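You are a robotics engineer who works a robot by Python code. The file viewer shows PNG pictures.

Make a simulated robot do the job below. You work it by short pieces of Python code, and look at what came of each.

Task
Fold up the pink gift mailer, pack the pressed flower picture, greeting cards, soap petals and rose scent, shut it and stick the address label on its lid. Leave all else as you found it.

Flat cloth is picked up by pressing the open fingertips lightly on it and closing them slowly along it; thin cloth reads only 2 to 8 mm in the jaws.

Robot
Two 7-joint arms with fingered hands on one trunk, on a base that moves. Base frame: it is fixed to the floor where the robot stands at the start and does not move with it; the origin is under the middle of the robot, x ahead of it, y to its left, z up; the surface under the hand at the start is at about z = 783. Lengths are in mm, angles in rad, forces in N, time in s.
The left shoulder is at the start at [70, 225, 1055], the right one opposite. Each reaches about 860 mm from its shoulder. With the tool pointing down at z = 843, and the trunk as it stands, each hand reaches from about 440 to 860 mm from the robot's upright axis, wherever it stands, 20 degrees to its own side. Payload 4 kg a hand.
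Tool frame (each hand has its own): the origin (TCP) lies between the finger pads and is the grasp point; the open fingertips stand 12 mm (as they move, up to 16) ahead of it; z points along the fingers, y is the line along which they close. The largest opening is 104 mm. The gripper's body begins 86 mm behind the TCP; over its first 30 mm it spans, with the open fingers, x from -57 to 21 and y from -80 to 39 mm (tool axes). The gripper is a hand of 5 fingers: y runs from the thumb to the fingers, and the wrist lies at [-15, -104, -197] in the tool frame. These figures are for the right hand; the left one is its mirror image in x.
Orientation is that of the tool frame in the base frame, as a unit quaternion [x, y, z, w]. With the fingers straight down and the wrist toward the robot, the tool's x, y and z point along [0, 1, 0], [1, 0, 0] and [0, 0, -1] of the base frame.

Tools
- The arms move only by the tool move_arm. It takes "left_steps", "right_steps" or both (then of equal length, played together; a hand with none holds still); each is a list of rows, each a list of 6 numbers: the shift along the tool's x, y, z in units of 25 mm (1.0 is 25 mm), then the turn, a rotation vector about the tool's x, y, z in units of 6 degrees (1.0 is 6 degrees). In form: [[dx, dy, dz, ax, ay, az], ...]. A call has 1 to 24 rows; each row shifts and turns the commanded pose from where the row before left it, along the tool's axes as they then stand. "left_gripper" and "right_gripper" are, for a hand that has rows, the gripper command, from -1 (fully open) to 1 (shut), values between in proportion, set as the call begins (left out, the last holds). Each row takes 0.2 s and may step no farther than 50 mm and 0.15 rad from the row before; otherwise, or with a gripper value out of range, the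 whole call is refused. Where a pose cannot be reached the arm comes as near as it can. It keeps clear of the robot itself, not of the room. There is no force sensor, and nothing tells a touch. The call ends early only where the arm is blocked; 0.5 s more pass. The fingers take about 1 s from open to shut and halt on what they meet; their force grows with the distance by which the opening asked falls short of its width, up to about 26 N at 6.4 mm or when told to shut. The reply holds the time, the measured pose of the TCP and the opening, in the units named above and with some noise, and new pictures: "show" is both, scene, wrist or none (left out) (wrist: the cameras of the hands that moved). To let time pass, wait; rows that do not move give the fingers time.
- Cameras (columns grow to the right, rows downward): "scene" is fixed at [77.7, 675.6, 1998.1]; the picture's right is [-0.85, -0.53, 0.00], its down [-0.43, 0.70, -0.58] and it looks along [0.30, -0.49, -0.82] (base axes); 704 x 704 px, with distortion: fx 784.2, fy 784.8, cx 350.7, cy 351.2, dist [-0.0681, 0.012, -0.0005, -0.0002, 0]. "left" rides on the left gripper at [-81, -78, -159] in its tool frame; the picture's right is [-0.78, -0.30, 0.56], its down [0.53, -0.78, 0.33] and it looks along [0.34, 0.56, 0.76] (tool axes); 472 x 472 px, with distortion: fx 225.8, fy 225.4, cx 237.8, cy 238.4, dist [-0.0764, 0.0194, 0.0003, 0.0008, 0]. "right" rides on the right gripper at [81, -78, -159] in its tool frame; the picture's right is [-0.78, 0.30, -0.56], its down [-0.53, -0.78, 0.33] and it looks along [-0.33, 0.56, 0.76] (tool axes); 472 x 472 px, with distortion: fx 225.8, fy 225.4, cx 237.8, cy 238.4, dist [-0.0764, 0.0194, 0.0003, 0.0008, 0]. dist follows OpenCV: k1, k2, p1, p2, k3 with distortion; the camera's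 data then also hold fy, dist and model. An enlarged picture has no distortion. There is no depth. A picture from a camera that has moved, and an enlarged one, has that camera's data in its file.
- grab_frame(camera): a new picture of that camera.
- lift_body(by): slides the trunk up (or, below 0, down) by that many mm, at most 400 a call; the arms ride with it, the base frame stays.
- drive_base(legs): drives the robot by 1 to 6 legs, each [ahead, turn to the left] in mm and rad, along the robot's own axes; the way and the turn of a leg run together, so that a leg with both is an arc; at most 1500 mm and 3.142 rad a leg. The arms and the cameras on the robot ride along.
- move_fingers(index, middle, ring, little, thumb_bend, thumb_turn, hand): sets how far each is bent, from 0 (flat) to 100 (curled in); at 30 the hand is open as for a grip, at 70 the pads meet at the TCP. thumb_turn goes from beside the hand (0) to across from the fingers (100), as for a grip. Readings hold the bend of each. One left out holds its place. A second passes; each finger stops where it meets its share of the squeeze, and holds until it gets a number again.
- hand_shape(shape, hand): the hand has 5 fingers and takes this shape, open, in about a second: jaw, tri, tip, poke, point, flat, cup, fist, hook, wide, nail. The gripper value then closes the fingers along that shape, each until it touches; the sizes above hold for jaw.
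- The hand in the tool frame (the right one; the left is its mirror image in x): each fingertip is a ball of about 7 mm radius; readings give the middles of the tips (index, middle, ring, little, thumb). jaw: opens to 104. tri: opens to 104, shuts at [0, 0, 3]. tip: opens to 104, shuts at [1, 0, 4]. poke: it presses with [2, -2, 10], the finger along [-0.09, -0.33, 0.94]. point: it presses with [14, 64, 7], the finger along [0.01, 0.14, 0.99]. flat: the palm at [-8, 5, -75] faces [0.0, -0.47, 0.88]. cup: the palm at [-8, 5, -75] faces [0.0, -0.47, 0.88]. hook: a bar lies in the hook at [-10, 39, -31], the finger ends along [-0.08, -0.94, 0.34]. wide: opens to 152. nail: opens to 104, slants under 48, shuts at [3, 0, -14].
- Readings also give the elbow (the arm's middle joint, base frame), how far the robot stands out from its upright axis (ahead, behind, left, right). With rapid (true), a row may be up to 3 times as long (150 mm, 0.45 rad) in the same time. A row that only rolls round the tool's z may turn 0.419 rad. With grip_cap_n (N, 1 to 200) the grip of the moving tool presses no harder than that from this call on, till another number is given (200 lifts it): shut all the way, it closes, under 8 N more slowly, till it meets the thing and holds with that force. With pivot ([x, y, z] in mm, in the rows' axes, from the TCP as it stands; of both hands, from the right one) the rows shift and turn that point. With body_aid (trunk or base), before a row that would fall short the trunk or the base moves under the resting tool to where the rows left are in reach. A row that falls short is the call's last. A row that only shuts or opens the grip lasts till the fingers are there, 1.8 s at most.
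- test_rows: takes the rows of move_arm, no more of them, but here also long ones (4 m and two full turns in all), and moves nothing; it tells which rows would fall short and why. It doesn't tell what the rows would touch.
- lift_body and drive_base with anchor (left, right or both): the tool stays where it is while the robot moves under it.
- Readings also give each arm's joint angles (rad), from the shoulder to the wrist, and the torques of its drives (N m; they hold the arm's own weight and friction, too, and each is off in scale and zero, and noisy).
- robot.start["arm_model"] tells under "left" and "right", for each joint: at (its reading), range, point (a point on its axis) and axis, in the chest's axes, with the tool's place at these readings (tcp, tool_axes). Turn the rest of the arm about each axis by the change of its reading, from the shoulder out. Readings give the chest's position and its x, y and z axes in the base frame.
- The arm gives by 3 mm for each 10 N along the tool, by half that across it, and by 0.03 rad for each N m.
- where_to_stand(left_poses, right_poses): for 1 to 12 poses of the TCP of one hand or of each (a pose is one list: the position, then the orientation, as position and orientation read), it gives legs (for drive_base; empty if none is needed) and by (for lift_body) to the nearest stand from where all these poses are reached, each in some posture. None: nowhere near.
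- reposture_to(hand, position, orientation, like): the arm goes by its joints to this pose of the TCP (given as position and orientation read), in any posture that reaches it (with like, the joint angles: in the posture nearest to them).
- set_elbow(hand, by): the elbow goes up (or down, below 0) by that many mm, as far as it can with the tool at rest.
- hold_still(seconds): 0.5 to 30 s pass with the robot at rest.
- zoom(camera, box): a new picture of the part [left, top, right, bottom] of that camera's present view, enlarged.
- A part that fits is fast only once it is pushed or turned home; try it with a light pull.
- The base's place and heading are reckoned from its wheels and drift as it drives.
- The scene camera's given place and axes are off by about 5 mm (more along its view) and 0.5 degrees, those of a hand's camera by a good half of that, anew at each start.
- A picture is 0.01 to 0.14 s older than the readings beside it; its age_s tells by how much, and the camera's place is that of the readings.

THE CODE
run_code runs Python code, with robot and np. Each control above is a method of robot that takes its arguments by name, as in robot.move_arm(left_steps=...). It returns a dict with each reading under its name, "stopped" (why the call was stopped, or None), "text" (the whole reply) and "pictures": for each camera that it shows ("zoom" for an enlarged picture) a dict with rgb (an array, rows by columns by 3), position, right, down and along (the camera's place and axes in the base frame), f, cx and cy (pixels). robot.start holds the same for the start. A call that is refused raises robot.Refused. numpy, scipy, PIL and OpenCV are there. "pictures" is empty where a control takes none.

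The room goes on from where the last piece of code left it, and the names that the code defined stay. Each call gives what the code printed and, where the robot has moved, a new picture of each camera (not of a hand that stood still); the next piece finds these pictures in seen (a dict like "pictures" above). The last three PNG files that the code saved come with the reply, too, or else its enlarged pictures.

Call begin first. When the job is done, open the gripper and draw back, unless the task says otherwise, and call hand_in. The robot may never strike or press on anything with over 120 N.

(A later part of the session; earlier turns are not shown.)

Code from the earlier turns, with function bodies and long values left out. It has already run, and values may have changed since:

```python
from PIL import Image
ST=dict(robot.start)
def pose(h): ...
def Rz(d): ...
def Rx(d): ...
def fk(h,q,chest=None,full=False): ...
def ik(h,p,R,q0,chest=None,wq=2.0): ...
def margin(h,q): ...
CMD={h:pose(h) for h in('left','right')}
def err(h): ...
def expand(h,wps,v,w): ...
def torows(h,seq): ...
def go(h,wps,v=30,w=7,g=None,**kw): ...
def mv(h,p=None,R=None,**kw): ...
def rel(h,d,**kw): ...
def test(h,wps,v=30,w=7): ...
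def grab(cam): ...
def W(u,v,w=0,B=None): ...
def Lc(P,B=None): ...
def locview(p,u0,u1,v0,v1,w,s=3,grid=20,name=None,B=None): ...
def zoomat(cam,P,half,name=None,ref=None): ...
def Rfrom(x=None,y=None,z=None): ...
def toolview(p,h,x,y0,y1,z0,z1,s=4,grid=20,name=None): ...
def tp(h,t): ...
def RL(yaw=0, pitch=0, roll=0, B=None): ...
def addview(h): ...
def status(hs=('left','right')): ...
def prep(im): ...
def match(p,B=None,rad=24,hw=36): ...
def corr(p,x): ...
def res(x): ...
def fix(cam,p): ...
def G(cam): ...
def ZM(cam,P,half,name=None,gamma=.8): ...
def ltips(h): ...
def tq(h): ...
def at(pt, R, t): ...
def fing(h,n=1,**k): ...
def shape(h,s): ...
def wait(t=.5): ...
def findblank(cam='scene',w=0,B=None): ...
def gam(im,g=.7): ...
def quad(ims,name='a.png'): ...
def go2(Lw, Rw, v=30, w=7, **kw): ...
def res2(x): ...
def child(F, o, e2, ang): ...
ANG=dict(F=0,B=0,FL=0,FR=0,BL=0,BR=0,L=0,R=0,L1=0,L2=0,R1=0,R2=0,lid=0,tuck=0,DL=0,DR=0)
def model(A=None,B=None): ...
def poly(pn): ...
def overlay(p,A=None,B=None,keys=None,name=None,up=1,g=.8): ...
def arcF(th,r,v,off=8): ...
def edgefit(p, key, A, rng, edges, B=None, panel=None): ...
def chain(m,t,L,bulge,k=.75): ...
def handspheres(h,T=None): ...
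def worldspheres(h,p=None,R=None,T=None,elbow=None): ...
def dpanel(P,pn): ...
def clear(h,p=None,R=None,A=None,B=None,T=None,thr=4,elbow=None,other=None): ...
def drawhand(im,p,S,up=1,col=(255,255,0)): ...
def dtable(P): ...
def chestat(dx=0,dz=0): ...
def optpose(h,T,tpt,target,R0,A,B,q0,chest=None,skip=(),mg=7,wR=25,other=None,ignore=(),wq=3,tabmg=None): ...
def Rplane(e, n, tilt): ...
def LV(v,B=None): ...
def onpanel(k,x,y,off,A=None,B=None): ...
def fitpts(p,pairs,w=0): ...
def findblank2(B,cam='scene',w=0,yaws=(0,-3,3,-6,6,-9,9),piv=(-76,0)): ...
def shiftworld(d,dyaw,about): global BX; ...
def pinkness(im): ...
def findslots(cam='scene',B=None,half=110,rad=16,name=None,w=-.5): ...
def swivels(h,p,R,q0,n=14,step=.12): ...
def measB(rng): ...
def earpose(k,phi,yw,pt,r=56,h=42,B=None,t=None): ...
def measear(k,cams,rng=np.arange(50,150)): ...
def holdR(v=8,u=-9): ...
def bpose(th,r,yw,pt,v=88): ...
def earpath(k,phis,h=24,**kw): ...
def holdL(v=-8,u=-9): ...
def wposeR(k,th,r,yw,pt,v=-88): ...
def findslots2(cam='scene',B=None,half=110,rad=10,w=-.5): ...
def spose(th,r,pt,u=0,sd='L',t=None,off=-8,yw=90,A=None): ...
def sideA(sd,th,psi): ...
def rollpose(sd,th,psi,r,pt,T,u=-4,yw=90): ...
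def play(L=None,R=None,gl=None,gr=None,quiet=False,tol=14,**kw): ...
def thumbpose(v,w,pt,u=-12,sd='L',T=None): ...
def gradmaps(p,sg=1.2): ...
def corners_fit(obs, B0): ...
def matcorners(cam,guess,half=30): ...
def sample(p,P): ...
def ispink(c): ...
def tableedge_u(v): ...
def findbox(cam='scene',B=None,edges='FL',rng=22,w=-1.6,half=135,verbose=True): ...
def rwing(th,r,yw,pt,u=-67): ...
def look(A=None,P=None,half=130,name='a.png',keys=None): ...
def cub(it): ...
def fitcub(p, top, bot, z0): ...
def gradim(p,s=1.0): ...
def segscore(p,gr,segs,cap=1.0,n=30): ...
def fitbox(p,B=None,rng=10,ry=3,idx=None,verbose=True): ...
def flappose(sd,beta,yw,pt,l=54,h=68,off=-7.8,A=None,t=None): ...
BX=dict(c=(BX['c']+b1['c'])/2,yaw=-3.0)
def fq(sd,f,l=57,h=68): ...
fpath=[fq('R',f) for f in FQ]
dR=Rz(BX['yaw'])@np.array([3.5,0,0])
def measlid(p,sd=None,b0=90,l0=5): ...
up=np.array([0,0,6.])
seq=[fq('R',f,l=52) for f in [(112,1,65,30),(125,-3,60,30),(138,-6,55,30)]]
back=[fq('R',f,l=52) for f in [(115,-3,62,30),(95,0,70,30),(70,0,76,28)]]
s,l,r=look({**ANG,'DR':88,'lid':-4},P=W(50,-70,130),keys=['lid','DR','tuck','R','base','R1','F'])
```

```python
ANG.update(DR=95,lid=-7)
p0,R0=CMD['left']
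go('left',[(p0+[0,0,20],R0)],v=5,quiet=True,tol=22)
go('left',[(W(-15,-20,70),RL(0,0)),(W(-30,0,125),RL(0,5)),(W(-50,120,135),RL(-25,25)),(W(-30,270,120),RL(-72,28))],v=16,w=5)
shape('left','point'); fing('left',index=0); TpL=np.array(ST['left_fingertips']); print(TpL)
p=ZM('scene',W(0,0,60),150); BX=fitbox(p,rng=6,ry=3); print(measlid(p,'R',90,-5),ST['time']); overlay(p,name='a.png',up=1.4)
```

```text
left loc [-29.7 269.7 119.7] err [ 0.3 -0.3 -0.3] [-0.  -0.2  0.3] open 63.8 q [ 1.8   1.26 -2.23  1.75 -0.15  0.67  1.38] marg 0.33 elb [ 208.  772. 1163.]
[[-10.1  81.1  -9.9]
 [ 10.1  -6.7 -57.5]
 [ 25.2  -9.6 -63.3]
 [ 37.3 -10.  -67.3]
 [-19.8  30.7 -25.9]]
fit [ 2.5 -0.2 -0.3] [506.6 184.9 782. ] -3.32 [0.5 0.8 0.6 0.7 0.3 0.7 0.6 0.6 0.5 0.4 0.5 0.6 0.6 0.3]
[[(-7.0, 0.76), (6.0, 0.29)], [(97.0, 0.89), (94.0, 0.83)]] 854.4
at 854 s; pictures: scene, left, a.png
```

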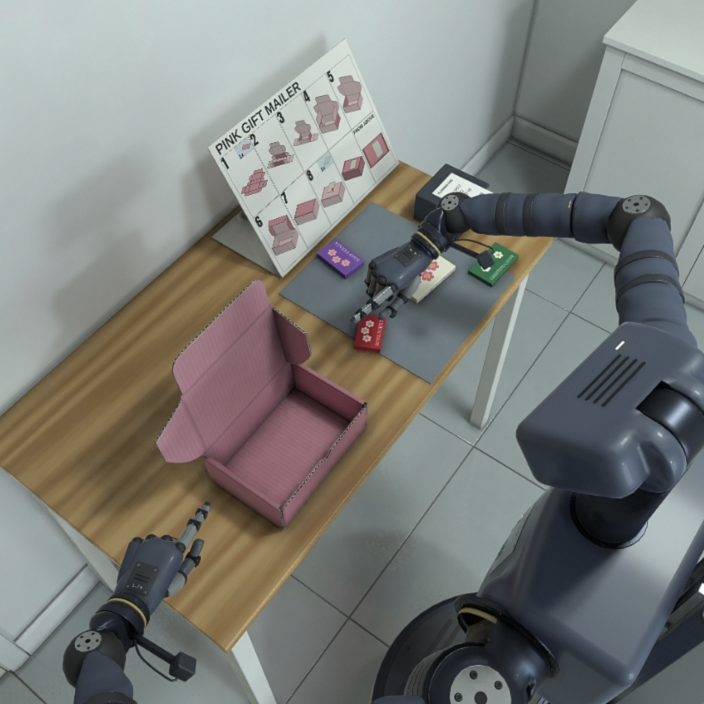

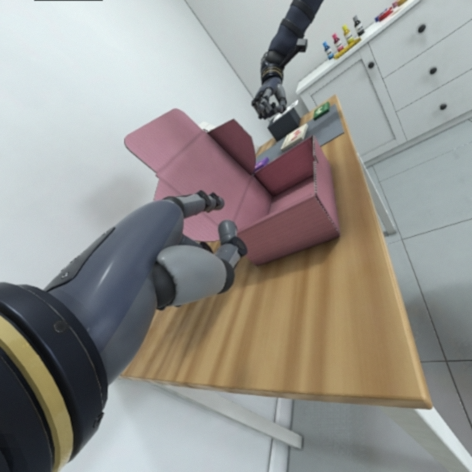

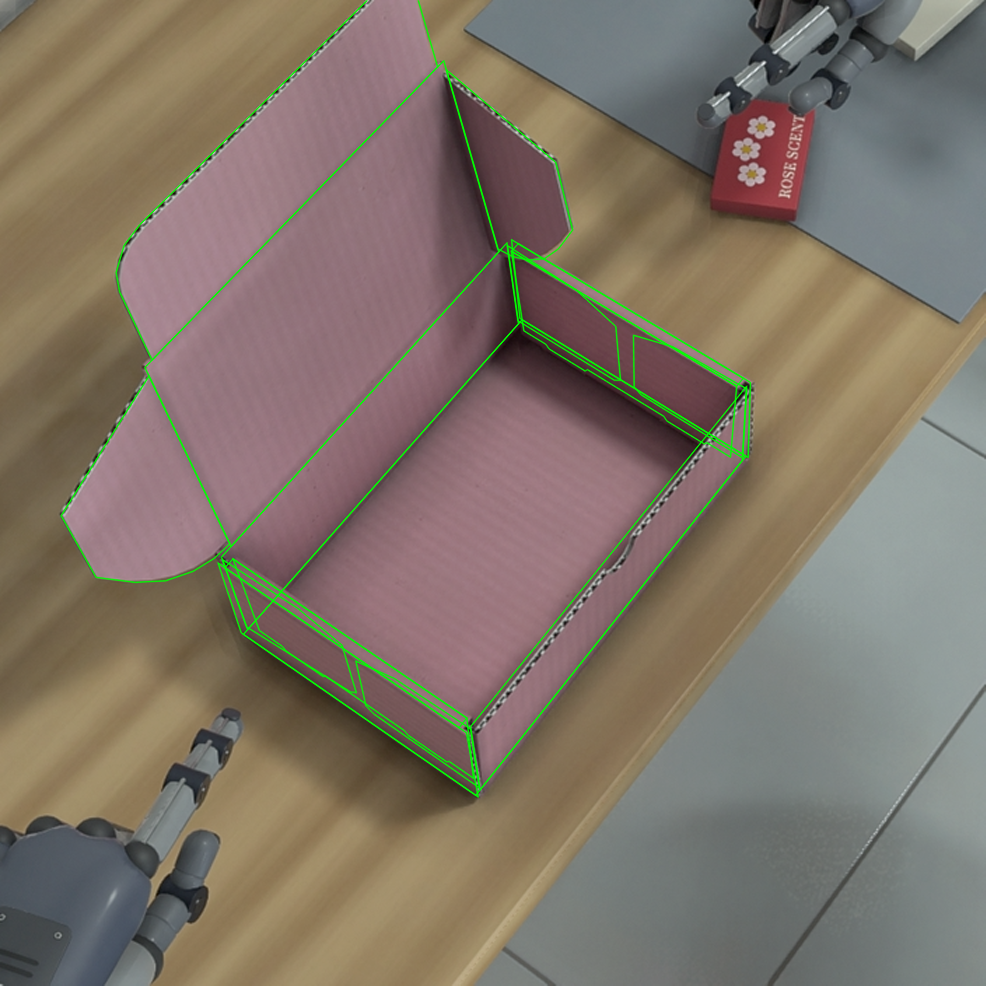

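```python
ANG['F']=87
fing('left',index=0); TpL=np.array(ST['left_fingertips']); print(TpL[0])
shape('right','jaw'); fing('right',index=40,middle=40,ring=42,little=35,thumb_bend=52); THR=np.array(ST['right_fingertips']); print(THR)
Rh=RL(0,-1); ph=W(2,28,12)
qR,e=ik('right',ph,Rh,np.array([1.5,.3,-1.9,1.6,-.7,-1.2,1.8])); JR=fk('right',qR,None,True)[2]; print(qR.round(2),e)
oth=worldspheres('right',ph,Rh,THR,JR[3])
FQL=[(-10,-8,72,14),(0,-7,72,14),(8,5,72,16),(25,16,74,20),(43,18,74,24),(65,14,74,28),(85,7,72,30),(100,2,68,30)]
tL=TpL[0]
def fqL(f,l=57,h=70): return flappose('L',f[0],f[2],f[3],l=l,h=h,A={'lid':f[1]},t=tL)
q=np.array(ST['left_joint angles'])
for f in FQL:
    p,R=fqL(f); q,e=ik('left',p,R,q); A={'DL':max(f[0],0),'lid':f[1]}
    J=fk('left',q,None,True)[2]
    print(f[0],Lc(p+R@tL).round(0),q.round(2),round(e,1),margin('left',q).min().round(2),clear('left',p,R,A,T=TpL,other=oth,thr=15,elbow=J[3]),'|',{k:v for k,v in clear('right',ph,Rh,A,T=THR,thr=14,elbow=JR[3]).items() if 'base' not in k and 'table' not in k})
```

```text
[-11.5  96.  -23.5]
[[  6.4  46.1   3.7]
 [-11.4  45.7   4.1]
 [-27.   43.9   0. ]
 [-42.2  50.  -16.3]
 [  4.  -31.6   3.2]]
[ 1.26  0.32 -1.68  1.7   0.61 -1.34  1.52] 0.04108633671944936
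-10 [107. 163. 144.] [ 1.76  0.79 -2.27  1.24 -0.17  0.77  1.56] 0.0 0.3 {'index2-DL': 3.2, 'indexT-DL': 3.7, 'index1-DL': 14.5} | {'middle1-B': 5.3, 'middle2-B': 5.8, 'middleT-B': 9.0, 'ring1-B': 12.3, 'ring2-B': 12.8}
0 [ 97. 165. 146.] [ 1.79  0.82 -2.28  1.3  -0.18  0.75  1.57] 0.0 0.28 {'index2-DL': -4.2, 'indexT-DL': -4.1} | {'middle1-B': 5.3, 'middle2-B': 5.8, 'middleT-B': 9.0, 'ring1-B': 12.3, 'ring2-B': 12.8}
8 [ 74. 166. 148.] [ 1.79  0.89 -2.28  1.41 -0.19  0.7   1.54] 0.0 0.29 {'indexT-DL': -1.6, 'index2-DL': -1.3} | {'middle1-B': 5.3, 'middle2-B': 5.8, 'middleT-B': 9.0, 'ring1-B': 12.3, 'ring2-B': 12.8}
25 [ 45. 163. 141.] [ 1.73  0.97 -2.23  1.48 -0.15  0.69  1.44] 0.0 0.34 {'indexT-DL': -0.0, 'index2-DL': 4.4} | {'middle1-B': 5.3, 'middle2-B': 5.8, 'middleT-B': 9.0, 'ring1-B': 12.3, 'ring2-B': 12.8}
43 [ 27. 155. 135.] [ 1.64  1.01 -2.16  1.54 -0.1   0.66  1.34] 0.0 0.4 {'indexT-DL': -0.0, 'index2-DL': 8.7} | {'middle1-B': 5.3, 'middle2-B': 5.8, 'middleT-B': 9.0, 'ring1-B': 12.3, 'ring2-B': 12.8}
65 [ 16. 139. 136.] [ 1.56  1.02 -2.09  1.58 -0.03  0.63  1.25] 0.0 0.47 {'indexT-DL': 0.0, 'index2-DL': 13.0} | {'middle1-B': 5.3, 'middle2-B': 5.8, 'middleT-B': 9.0, 'ring1-B': 12.3, 'ring2-B': 12.8}
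85 [ 16. 121. 142.] [ 1.52  1.03 -2.05  1.63  0.01  0.54  1.22] 0.0 0.51 {'indexT-DL': -0.0} | {'middle1-B': 5.3, 'middle2-B': 5.8, 'middleT-B': 9.0, 'ring1-B': 12.3, 'ring2-B': 12.8}
100 [ 20. 106. 147.] [ 1.52  1.03 -2.04  1.72  0.03  0.4   1.24] 0.0 0.53 {'indexT-DL': -0.0} | {'middle1-B': 5.3, 'middle2-B': 5.8, 'middleT-B': 9.0, 'ring1-B': 12.3, 'ring2-B': 12.8}
at 859 s; pictures: scene, right, left
```

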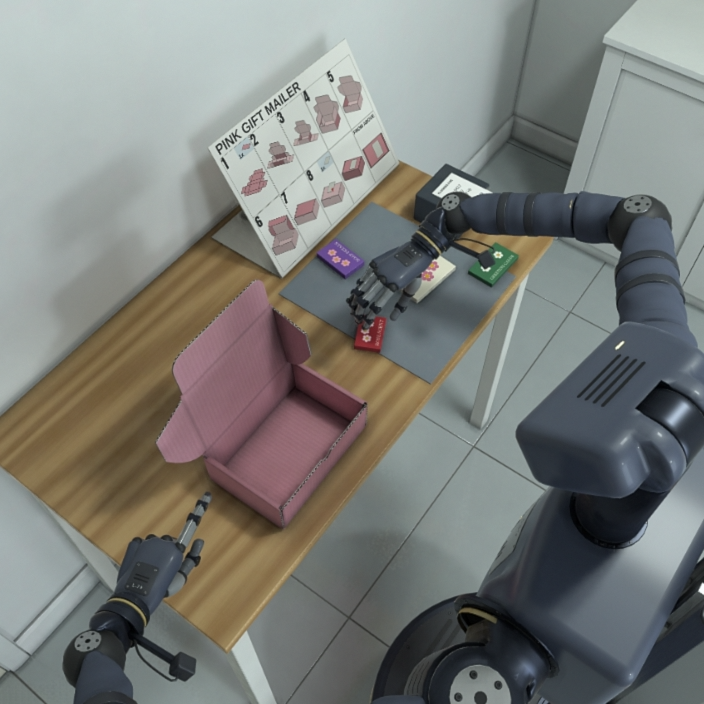

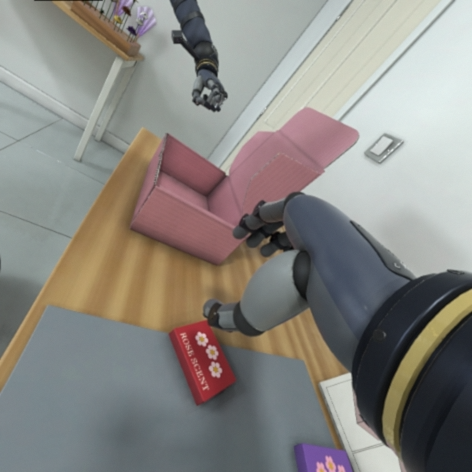

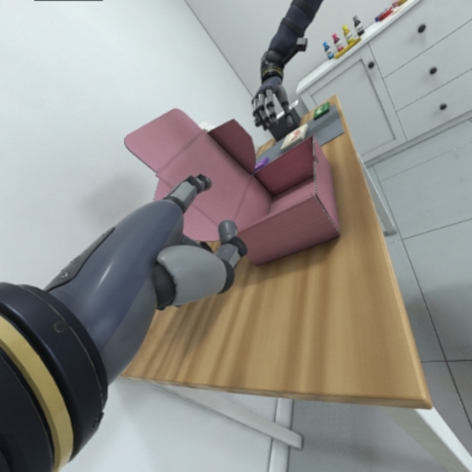

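```python
def chk(h,wps,T=None,A=None,thr=8,other=None,skip=(),verbose=True):
    s=expand(h,wps,12,5); q=np.array(ST[h+'_joint angles']); worst={}; mm=9; emax=0
    for i,(p,R) in enumerate(s):
        q,e=ik(h,p,R,q); J=fk(h,q,None,True)[2]; mm=min(mm,margin(h,q).min()); emax=max(emax,e)
        for k,d in clear(h,p,R,A,T=T,thr=thr,elbow=J[3],other=other).items():
            if not any(x in k for x in skip) and d<worst.get(k,(99,))[0]: worst[k]=(d,i)
    if verbose: print(h,'n',len(s),'margin',round(mm,2),'ikerr',round(emax,1),'q_end',q.round(2),dict(sorted(worst.items(),key=lambda x:x[1][0])[:8]))
    return worst
wp=[(W(-75,-215,140),RL(45,25)),(W(-85,-70,135),RL(12,15)),(W(-45,28,120),RL(0,3)),(W(-12,28,90),Rh),(W(0,28,60),Rh),(W(0,28,22),Rh)]
w_=chk('right',wp,other=worldspheres('left'))
if min([v[0] for v in w_.values()]+[9])>3:
    go('right',wp,v=18,w=5)
    go('right',[(W(0,28,-1),Rh)],v=5,tol=22); print(ltips('right').round(1)[[0,1,2,4]])
```

```text
right n 40 margin 0.03 ikerr 118.2 q_end [ 0.25 -0.17 -0.12  1.78 -2.83  1.35  2.97] {'middle1-B': (7.5, 39)}
right hand would fall short: row 14, 15, 16, 17, 18, 19, 20, 21, 22, 24 (row 14: joint 5, 7 at its end (1 is at the shoulder); short by 7.0 mm and 0.035 rad; another posture of the arm reaches the last pose; with body_aid the robot looks for a place from which the rows are in reach)
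Traceback (most recent call last):
  File "code150", line 12, in <module>
    go('right',wp,v=18,w=5)
    ~~^^^^^^^^^^^^^^^^^^^^^
  File "code7", line 76, in go
    return play(L=s,gl=g,**kw) if h=='left' else play(R=s,gr=g,**kw)
                                                 ~~~~^^^^^^^^^^^^^^^
  File "code96", line 10, in play
    if 'fall short' in tt: print(tt.split('\n')[0]); raise RuntimeError('rows out of reach; nothing moved in this chunk')
                                                     ^^^^^^^^^^^^^^^^^^^^^^^^^^^^^^^^^^^^^^^^^^^^^^^^^^^^^^^^^^^^^^^^^^^^
RuntimeError: rows out of reach; nothing moved in this chunk
at 859 s; pictures: scene
```

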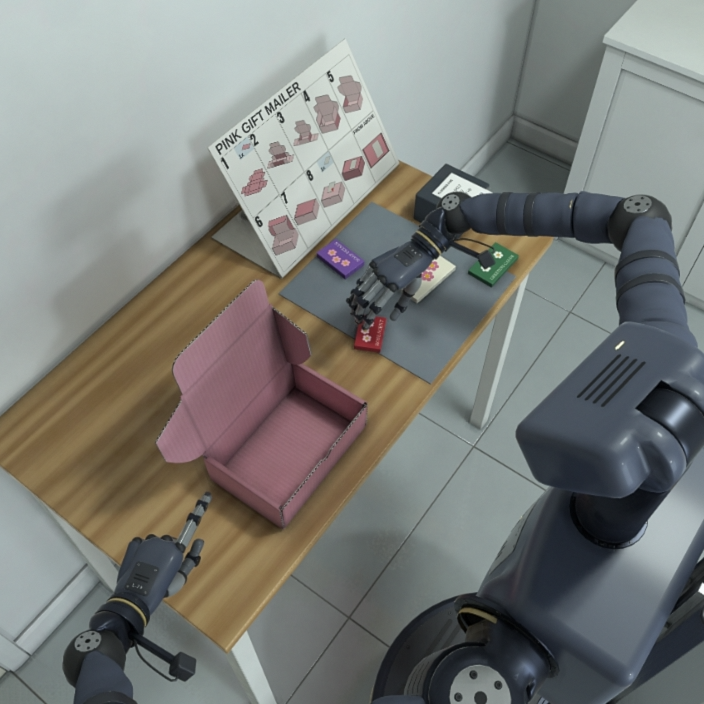

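```python
def feas(h,wps):
    s=expand(h,wps,30,7)
    if len(s)>24: s=expand(h,wps,45,8.4)
    if len(s)>24: s=expand(h,wps,1e4,170)
    t=robot.test_rows(**{h+'_steps':torows(h,s)})['text']; return ('fall short' not in t), t.split('\n')[0][:150]
for p1,p2 in [(32,25),(36,30),(40,30),(44,35),(48,35),(30,30),(20,10)]:
    wp=[(W(-60,-215,130),RL(50,p1)),(W(-75,-110,135),RL(22,p2)),(W(-70,-10,130),RL(5,12)),(W(-40,28,120),RL(0,3))]
    print(p1,p2,feas('right',wp)); chk('right',wp)
```

```text
32 25 (True, 'every row is in reach')
right n 29 margin 0.07 ikerr 0.1 q_end [ 1.81  0.28 -1.99  2.    0.92 -1.29  1.88] {}
36 30 (True, 'every row is in reach')
right n 29 margin 0.06 ikerr 0.0 q_end [ 1.2   0.34 -1.37  2.    0.57 -1.72  1.43] {}
40 30 (True, 'every row is in reach')
right n 29 margin 0.06 ikerr 0.2 q_end [ 0.81  0.18 -0.97  2.    0.21 -1.89  1.01] {}
44 35 (True, 'every row is in reach')
right n 30 margin 0.03 ikerr 131.3 q_end [ 1.94  0.45 -2.54  2.09  2.83  0.68 -0.34] {}
48 35 (True, 'every row is in reach')
right n 30 margin 0.03 ikerr 131.3 q_end [ 1.94  0.45 -2.54  2.09  2.83  0.68 -0.34] {}
30 30 (True, 'every row is in reach')
right n 29 margin 0.06 ikerr 0.1 q_end [ 1.82  0.27 -1.99  2.    0.92 -1.29  1.88] {}
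20 10 (False, 'right hand would fall short: row 10, 11, 12, 13, 14, 15 (row 10: joint 5, 7 at its end (1 is at the shoulder); short by 26.0 mm and 0.087 rad; another')
right n 29 margin 0.03 ikerr 110.1 q_end [ 2.12  0.07 -2.31  2.    1.04 -0.96  2.12] {}
at 859 s; pictures: scene
```

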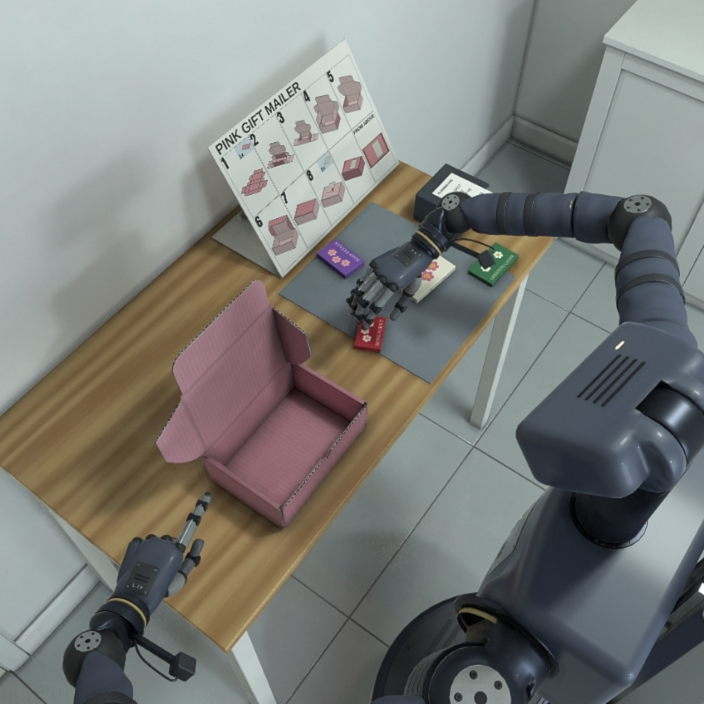

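```python
wp=[(W(-50,-215,130),RL(50,35)),(W(-62,-110,130),RL(22,27)),(W(-62,-10,128),RL(5,12)),(W(-40,28,120),RL(0,3))]
w_=chk('right',wp,thr=15)
assert min([v[0] for v in w_.values()]+[20])>6
go('right',wp,v=20,w=5)
go('right',[(W(-12,28,90),Rh),(W(0,28,60),Rh),(W(0,28,22),Rh)],v=14)
go('right',[(W(0,28,-1),Rh)],v=5,tol=22); print(ltips('right').round(1)[[0,1,2,4]])
FQL=[(-10,-8,84,20),(0,-7,84,20),(8,5,82,20),(25,16,80,22),(43,18,78,24),(65,14,76,28),(85,7,72,30),(100,2,68,30)]
fpath=[fqL(f) for f in FQL]; p,R=fpath[0]
wp=[(p+Rz(BX['yaw'])@np.array([-8,42,0]),R)]; chk('left',wp+[(p,R)],thr=15)
go('left',wp,v=18,w=5,quiet=True); go('left',[(p,R)],v=8); print(ltips('left')[0].round(1))
_=look(ANG,P=W(50,70,130),keys=['lid','DL','tuck','L','base'])
```

```text
right n 28 margin 0.11 ikerr 0.0 q_end [ 1.47  0.36 -1.65  2.    0.75 -1.55  1.64] {}
right loc [-39.1  28.7 119.8] err [ 1.   0.6 -0.2] [-0.2  0.1 -0. ] open 63.2 q [ 1.59  0.34 -1.76  1.99  0.81 -1.48  1.72] marg 0.52 elb [ 331.  -97. 1146.]
right loc [ 0.2 27.9 22.8] err [ 0.1 -0.1  0.8] [-0.3 -0.1 -0. ] open 63.2 q [ 1.44  0.29 -1.86  1.73  0.72 -1.26  1.65] marg 0.69 elb [ 334.  -83. 1100.]
right loc [ 0.8 27.1 14.2] err [ 0.7 -0.9 15.2] [-0.1 -1.  -0.1] open 63.1 q [ 1.41  0.29 -1.86  1.71  0.69 -1.25  1.66] marg 0.69 elb [ 335.  -83. 1087.]
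[[ 46.9  33.4  10.5]
 [ 45.4  14.6  10.4]
 [ 44.7   0.   14.2]
 [-31.3  30.1  11.6]]
left n 16 margin 0.34 ikerr 0.0 q_end [ 1.57  0.64 -2.15  0.83 -0.06  1.16  1.34] {'index2-DL': (7.2, 15), 'indexT-DL': (7.7, 14)}
left loc [112.3 247.3  87.7] err [ 2.   1.2 -1.2] [ 0.1 -0.1  0. ] open 50.5 q [ 1.55  0.64 -2.08  0.82 -0.12  1.17  1.36] marg 0.49 elb [ 354.  627. 1127.]
[108.9 164.8 144.1]
at 872 s; pictures: scene, right, left, a.png
```

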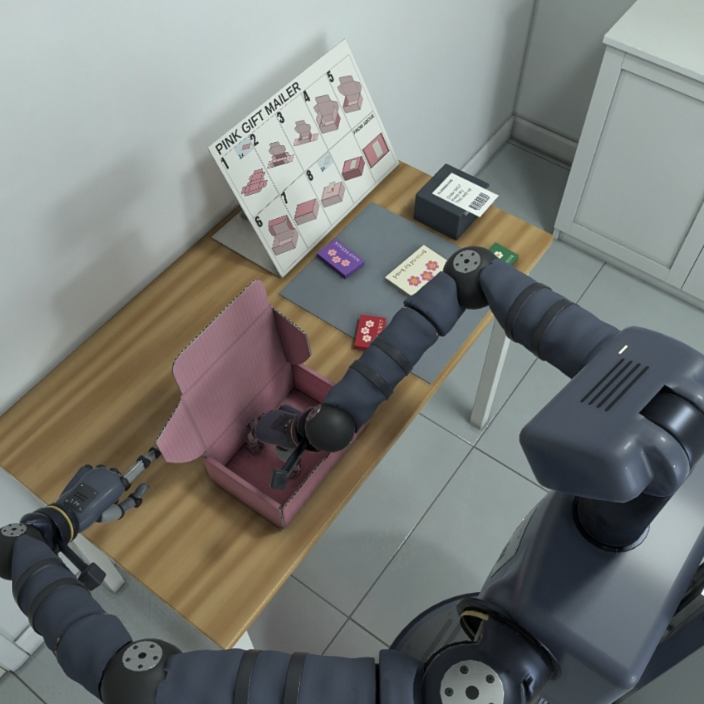

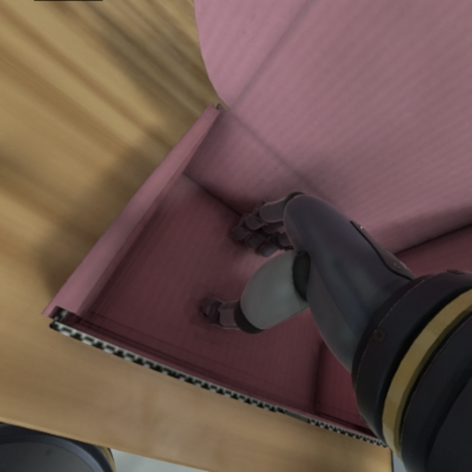

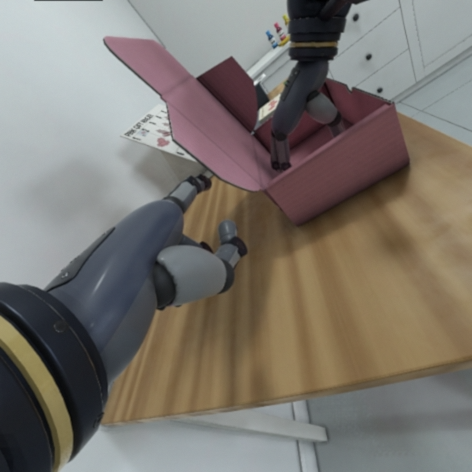

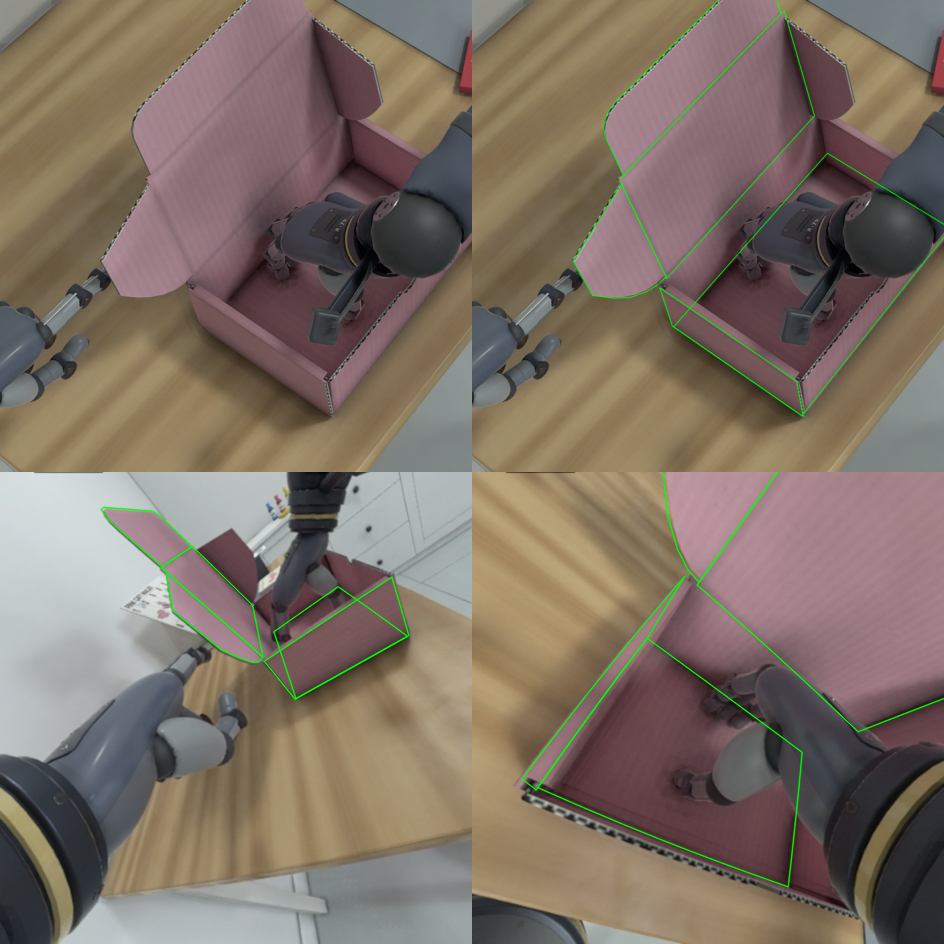

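```python
go('left',fpath[1:6],v=6,w=3); print(ltips('left')[0].round(1))
s,l,r=look({**ANG,'DL':62,'lid':13},P=W(50,70,130),keys=['lid','DL','tuck','L','base'])
print(measlid(s,'L',60,12))
```

```text
left loc [ 10.  215.1  70. ] err [0.6 1.3 0.3] [-0.1  0.2  0. ] open 54.3 q [ 1.52  1.   -2.04  1.52 -0.07  0.69  1.27] marg 0.52 elb [ 280.  721. 1129.]
[ 17.9 140.5 142.6]
[[(12.0, 1.19), (18.0, 0.31)], [(65.0, 1.04), (75.0, 0.76)]]
at 877 s; pictures: scene, left, a.png
```

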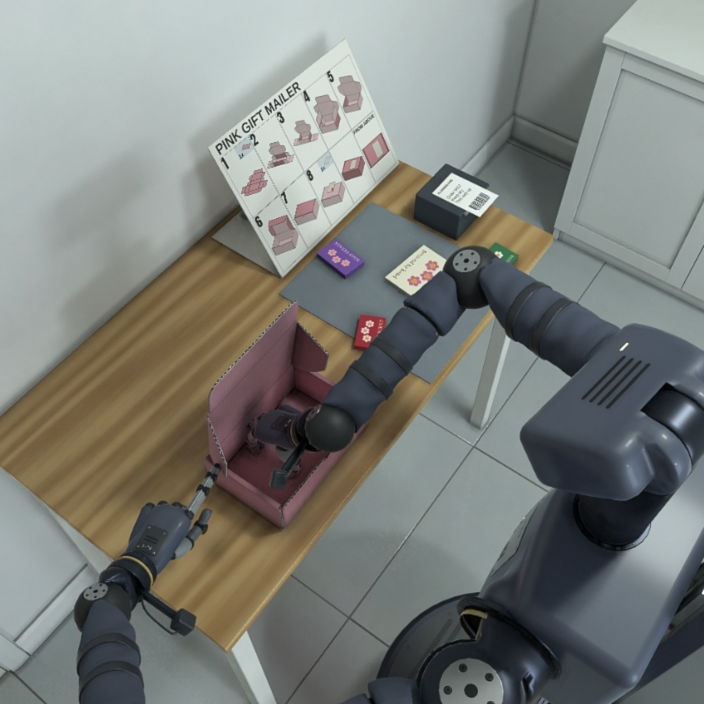

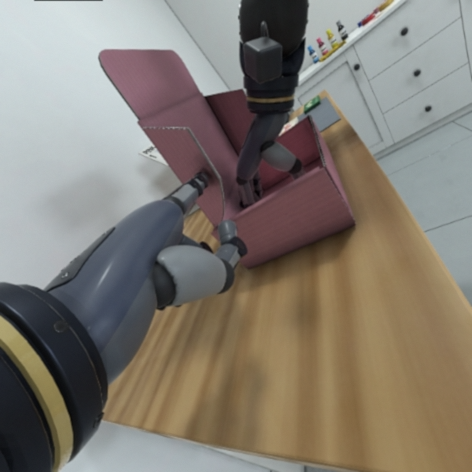

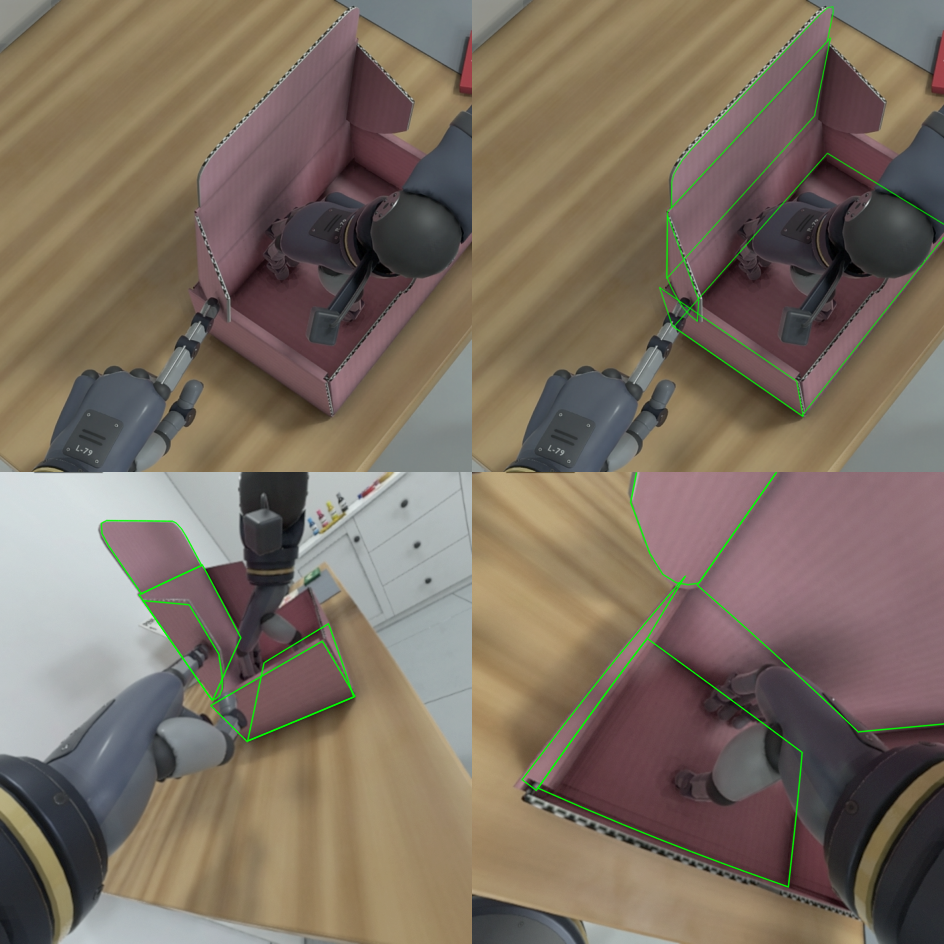

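```python
go('left',fpath[6:],v=6,w=3,quiet=True)
up=np.array([0,0,3.])
seq=[fqL(f,l=52) for f in [(112,-1,65,30),(125,-5,60,30),(137,-8,55,30)]]
go('left',[(p+up,R) for p,R in seq],v=5,w=3); print(ltips('left')[0].round(1))
s,l,r=look({**ANG,'DL':130,'lid':-13},P=W(50,70,130),keys=['lid','DL','tuck','L','base'])
print(measlid(s,'L',128,-10))
```

```text
left loc [ 18.7 140.9  89.1] err [0.8 0.2 0.9] [-0.1 -0.3 -0. ] open 49.5 q [ 1.41  1.   -1.88  1.85  0.05  0.02  1.29] marg 0.67 elb [ 276.  722. 1112.]
[ 46.8  74.5 158.5]
[[(-9.0, 0.75), (5.0, 0.19)], [(134.0, 0.71), (137.0, 0.69)]]
at 881 s; pictures: scene, left, a.png
```

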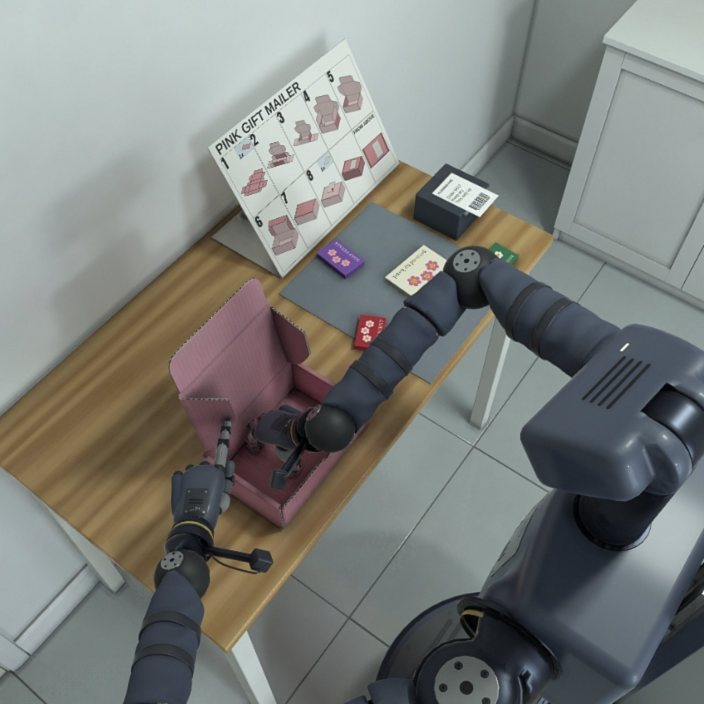

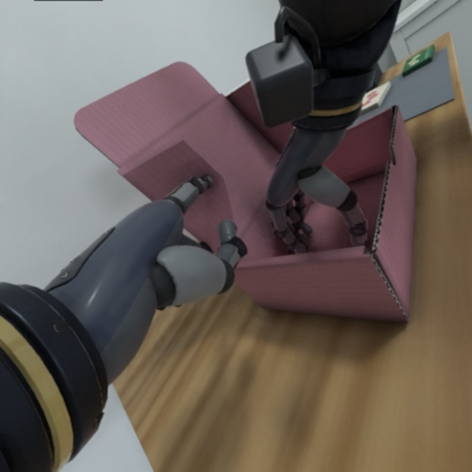

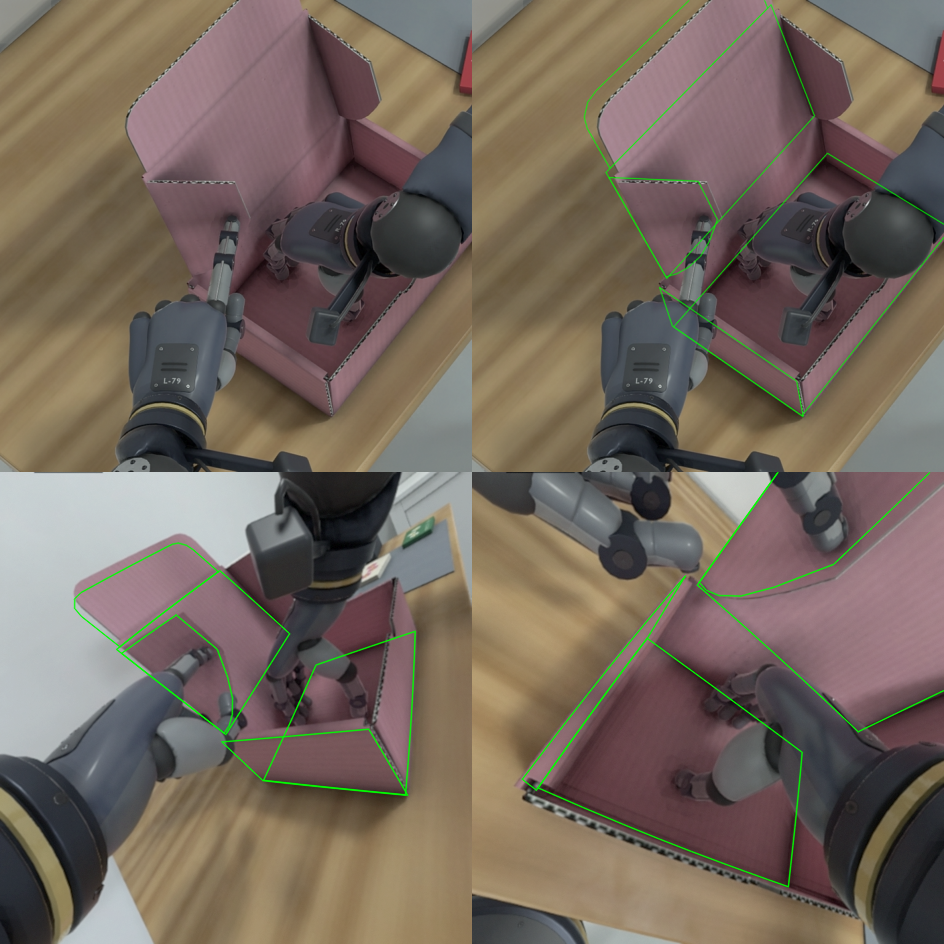

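```python
back=[fqL(f,l=52) for f in [(115,-3,62,30),(95,0,68,30),(70,0,72,30)]]
go('left',[(p+up,R) for p,R in back],v=8,w=4,quiet=True)
go('left',[(W(-10,250,130),RL(-70,34))],v=12,w=4)
s=ZM('scene',W(50,20,130),140); print(measlid(s,'L',92,-5),measlid(s,'R',92,-5),ST['time'])
TpL=np.array(ST['left_fingertips']); P,r_,nm=handspheres('left',TpL)
for k in('index1','index2','indexT'): print(k,P[nm==k][[0,-1]].round(1).tolist())
ANG.update(DL=96,lid=-6)
overlay(s,name='a.png',up=1.3); Image.fromarray(gam(ZM('left',W(80,60,220),110)['rgb'],.8)).save('b.png')
```

```text
left loc [-11.  251.4 129.6] err [-0.9  1.4 -0.4] [-0.  -0.4  0. ] open 50.3 q [ 1.58  1.23 -2.    1.69 -0.06  0.67  1.3 ] marg 0.56 elb [ 220.  763. 1139.]
[[(-6.0, 1.27), (9.0, 0.24)], [(88.0, 0.6), (63.0, 0.51)]] [[(-6.0, 1.27), (9.0, 0.24)], [(98.0, 0.71), (95.0, 0.64)]] 885.3
index1 [[-9.0, 29.0, -79.0], [-10.5, 64.3, -52.8]]
index2 [[-10.5, 64.3, -52.8], [-11.3, 83.2, -36.4]]
indexT [[-11.3, 83.2, -36.4], [-11.9, 95.6, -24.1]]
at 885 s; pictures: scene, left, a.png, b.png
```

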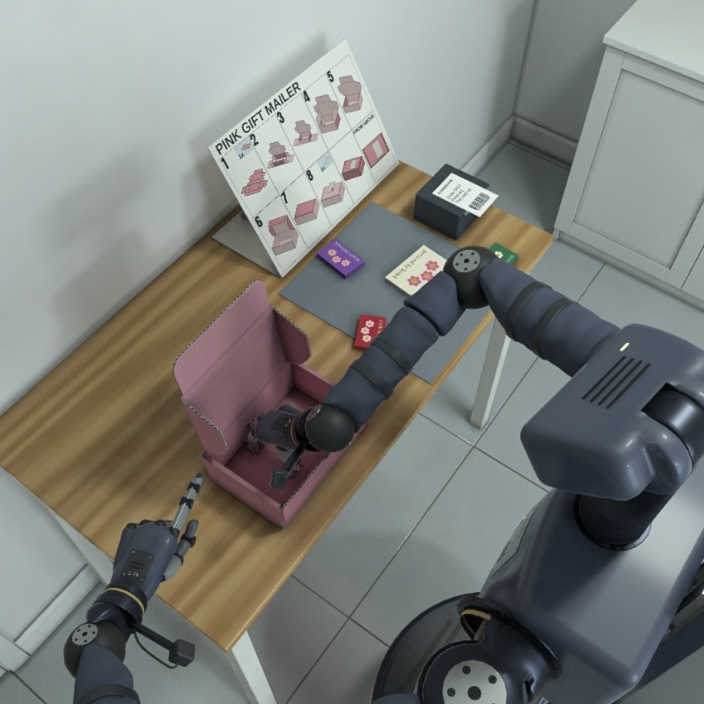

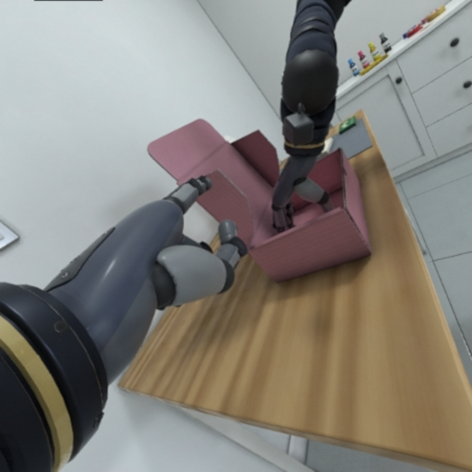

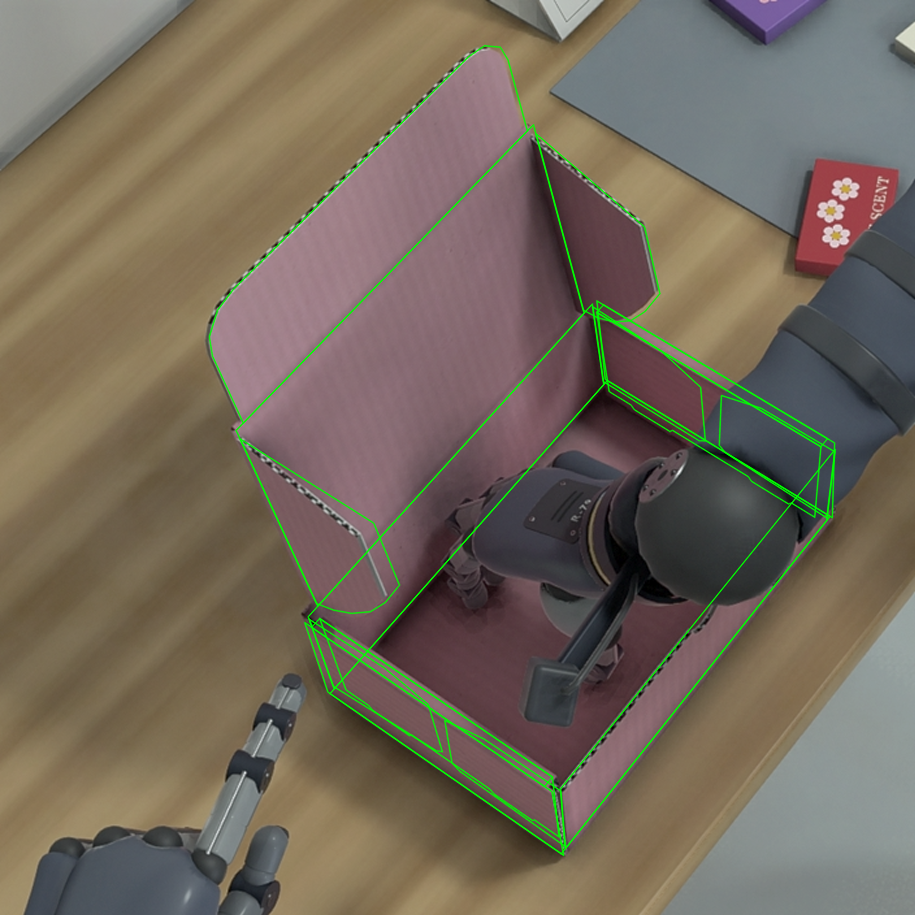

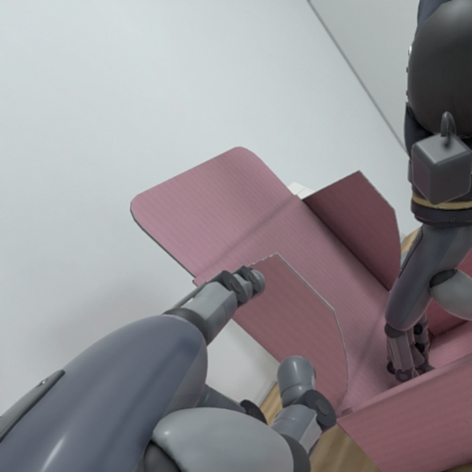

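```python
ANG.update(DL=88)
tc=np.array([-11.3,74.8,-33.])
sx=np.sign(Lc(onpanel('tuck',50,72.5,0))[1]); print(sx)
def tuckpose(al,ga,pen,yw,pt,v=52):
    E=onpanel('tuck',sx*v,72.5,0,{'lid':al,'tuck':ga}); H=W(78.5,v,78); d=(H-E)/np.linalg.norm(H-E)
    R=RL(-yw,pt); return at(E+d*pen,R,tc),R
TP=[(-6,0,-15,58,36),(-6,0,3,58,36),(8,5,4,58,36),(20,12,5,58,38),(24,22,7,60,40),(22,38,8,62,42),(17,55,8,64,44),(10,72,7,66,48),(3,88,6,68,50)]
oth=worldspheres('right',elbow=np.array(ST['right_elbow']))
q=np.array(ST['left_joint angles'])
for f in TP:
    p,R=tuckpose(*f); q,e=ik('left',p,R,q); A={'lid':f[0],'tuck':f[1]}
    J=fk('left',q,None,True)[2]
    print(f[:2],Lc(p+R@tc).round(0),q.round(2),round(e,1),margin('left',q).min().round(2),{k:v for k,v in clear('left',p,R,A,T=TpL,other=oth,thr=15,elbow=J[3]).items() if not k.startswith('index') or 'tuck' not in k},'|',{k:v for k,v in clear('right',A=A,thr=20).items() if k.split('-')[1] in('lid','tuck','DL','DR')})
```

```text
-1.0
(-6, 0) [109.  52. 313.] [ 1.84  0.79 -2.05  1.64  0.1   0.19  1.59] 0.0 0.52 {'middle1-tuck': -8.6, 'middle2-tuck': -8.1, 'ring1-tuck': 5.8, 'ring2-tuck': 6.3, 'thumbT-tuck': 11.8, 'middleT-tuck': 12.5} | {'middle1-lid': 19.5}
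(-6, 0) [107.  52. 295.] [ 1.78  0.8  -2.01  1.65  0.09  0.18  1.55] 0.0 0.55 {'middle1-tuck': -8.6, 'middle2-tuck': -8.1, 'ring1-tuck': 5.1, 'ring2-tuck': 5.6, 'thumbT-tuck': 11.8, 'middleT-tuck': 12.5} | {'middle1-lid': 19.5}
(8, 5) [ 48.  52. 293.] [ 1.82  0.92 -2.03  1.9   0.08  0.04  1.54] 0.0 0.53 {'middle1-tuck': 0.9, 'middle2-tuck': 1.4, 'ring1-tuck': 2.1, 'ring2-tuck': 2.6} | {'middle1-lid': 19.5}
(20, 12) [ -4.  52. 277.] [ 1.66  1.03 -1.92  2.08 -0.   -0.07  1.5 ] 0.0 0.43 {'middle1-tuck': 6.0, 'ring1-tuck': 7.5, 'ring2-tuck': 8.3, 'middle2-tuck': 11.7, 'little1-tuck': 14.2, 'little2-tuck': 14.7} | {'middle1-lid': 19.5}
(24, 22) [-26.  52. 261.] [ 1.46  1.08 -1.77  2.12 -0.08 -0.05  1.46] 0.0 0.4 {'thumb1-otherhand': 3.3, 'thumb2-otherhand': 6.8, 'middle1-tuck': 6.9, 'ring1-tuck': 10.1, 'ring2-tuck': 14.5, 'little1-tuck': 14.6} | {'middle1-lid': 19.5}
(22, 38) [-31.  52. 249.] [ 1.28  1.08 -1.62  2.08 -0.12  0.01  1.41] 0.0 0.43 {'thumb1-otherhand': -11.1, 'thumb2-otherhand': -7.6, 'middle1-tuck': 8.3, 'thumbT-otherhand': 9.9, 'ring1-tuck': 12.3, 'palm-tuck': 14.6} | {'middle1-lid': 19.5}
(17, 55) [-25.  52. 239.] [ 1.15  1.05 -1.5   2.01 -0.12  0.1   1.36] 0.0 0.51 {'thumb1-otherhand': -12.5, 'thumb2-otherhand': -9.0, 'ring1-DL': 8.1, 'ring2-DL': 8.6, 'middle1-tuck': 9.4, 'thumbT-otherhand': 11.6, 'middle2-DL': 12.0, 'middleT-DL': 12.5, 'palm-tuck': 13.8, 'little1-DL': 13.8, 'ring1-tuck': 14.3, 'little2-DL': 14.3} | {'middle1-lid': 19.5}
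(10, 72) [-12.  52. 231.] [ 1.    0.98 -1.36  1.89 -0.09  0.23  1.26] 0.0 0.62 {'ring2-DL': -7.9, 'ring1-DL': -5.5, 'middle2-DL': -1.3, 'little1-DL': 0.4, 'little2-DL': 0.9, 'middleT-DL': 1.7, 'thumb1-otherhand': 3.2, 'thumb2-otherhand': 7.3, 'ringT-DL': 7.7, 'middle1-DL': 9.4, 'middle1-tuck': 11.5, 'littleT-DL': 13.5, 'palm-tuck': 14.1} | {'middle1-lid': 19.5}
(3, 88) [  5.  52. 222.] [ 0.97  0.92 -1.32  1.77 -0.08  0.34  1.22] 0.0 0.75 {'ring1-DL': -8.5, 'ring2-DL': -7.9, 'middle2-DL': -5.0, 'middleT-DL': -4.5, 'little1-DL': -1.7, 'little2-DL': -1.2, 'middle1-DL': -0.9, 'ringT-DL': 5.9, 'littleT-DL': 11.5, 'middle1-tuck': 12.5, 'palm-tuck': 14.4} | {'middle1-lid': 19.5}
at 885 s; pictures: none, as the robot has not moved
```

```python
go('left',[(W(-10,290,200),RL(-68,36))],v=16,w=4,quiet=True)
shape('left','flat'); print(ST['left_fingertips'],ST['left_bend']); TF=np.array(ST['left_fingertips'])
P,r_,nm=handspheres('left',TF)
for k in('index1','index2','indexT','middle2','middleT','thumb1','thumbT'): print(k,P[nm==k][[0,-1]].round(1).tolist())
Image.fromarray(gam(ZM('scene',pose('left')[0]+[0,30,60],70)['rgb'],.8)).save('a.png')
```

```text
[[-11.9, 95.6, -24.1], [11.6, 103.2, -16.0], [32.2, 90.5, -17.3], [54.8, 65.8, -26.9], [-40.5, 55.8, -47.2]] [0.0, 3.0, 6.0, 17.0, 34.0, 29.0]
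index1 [[-9.0, 29.0, -79.0], [-10.5, 64.3, -52.8]]
index2 [[-10.5, 64.3, -52.8], [-11.3, 83.2, -36.4]]
indexT [[-11.3, 83.2, -36.4], [-11.9, 95.6, -24.1]]
middle2 [[11.3, 73.3, -52.7], [11.5, 92.6, -32.4]]
middleT [[11.5, 92.6, -32.4], [11.6, 103.2, -16.0]]
thumb1 [[-8.0, -26.0, -93.0], [-30.0, 6.4, -67.0]]
thumbT [[-39.9, 36.4, -51.9], [-40.5, 55.8, -47.2]]
at 888 s; pictures: scene, left, a.png
```

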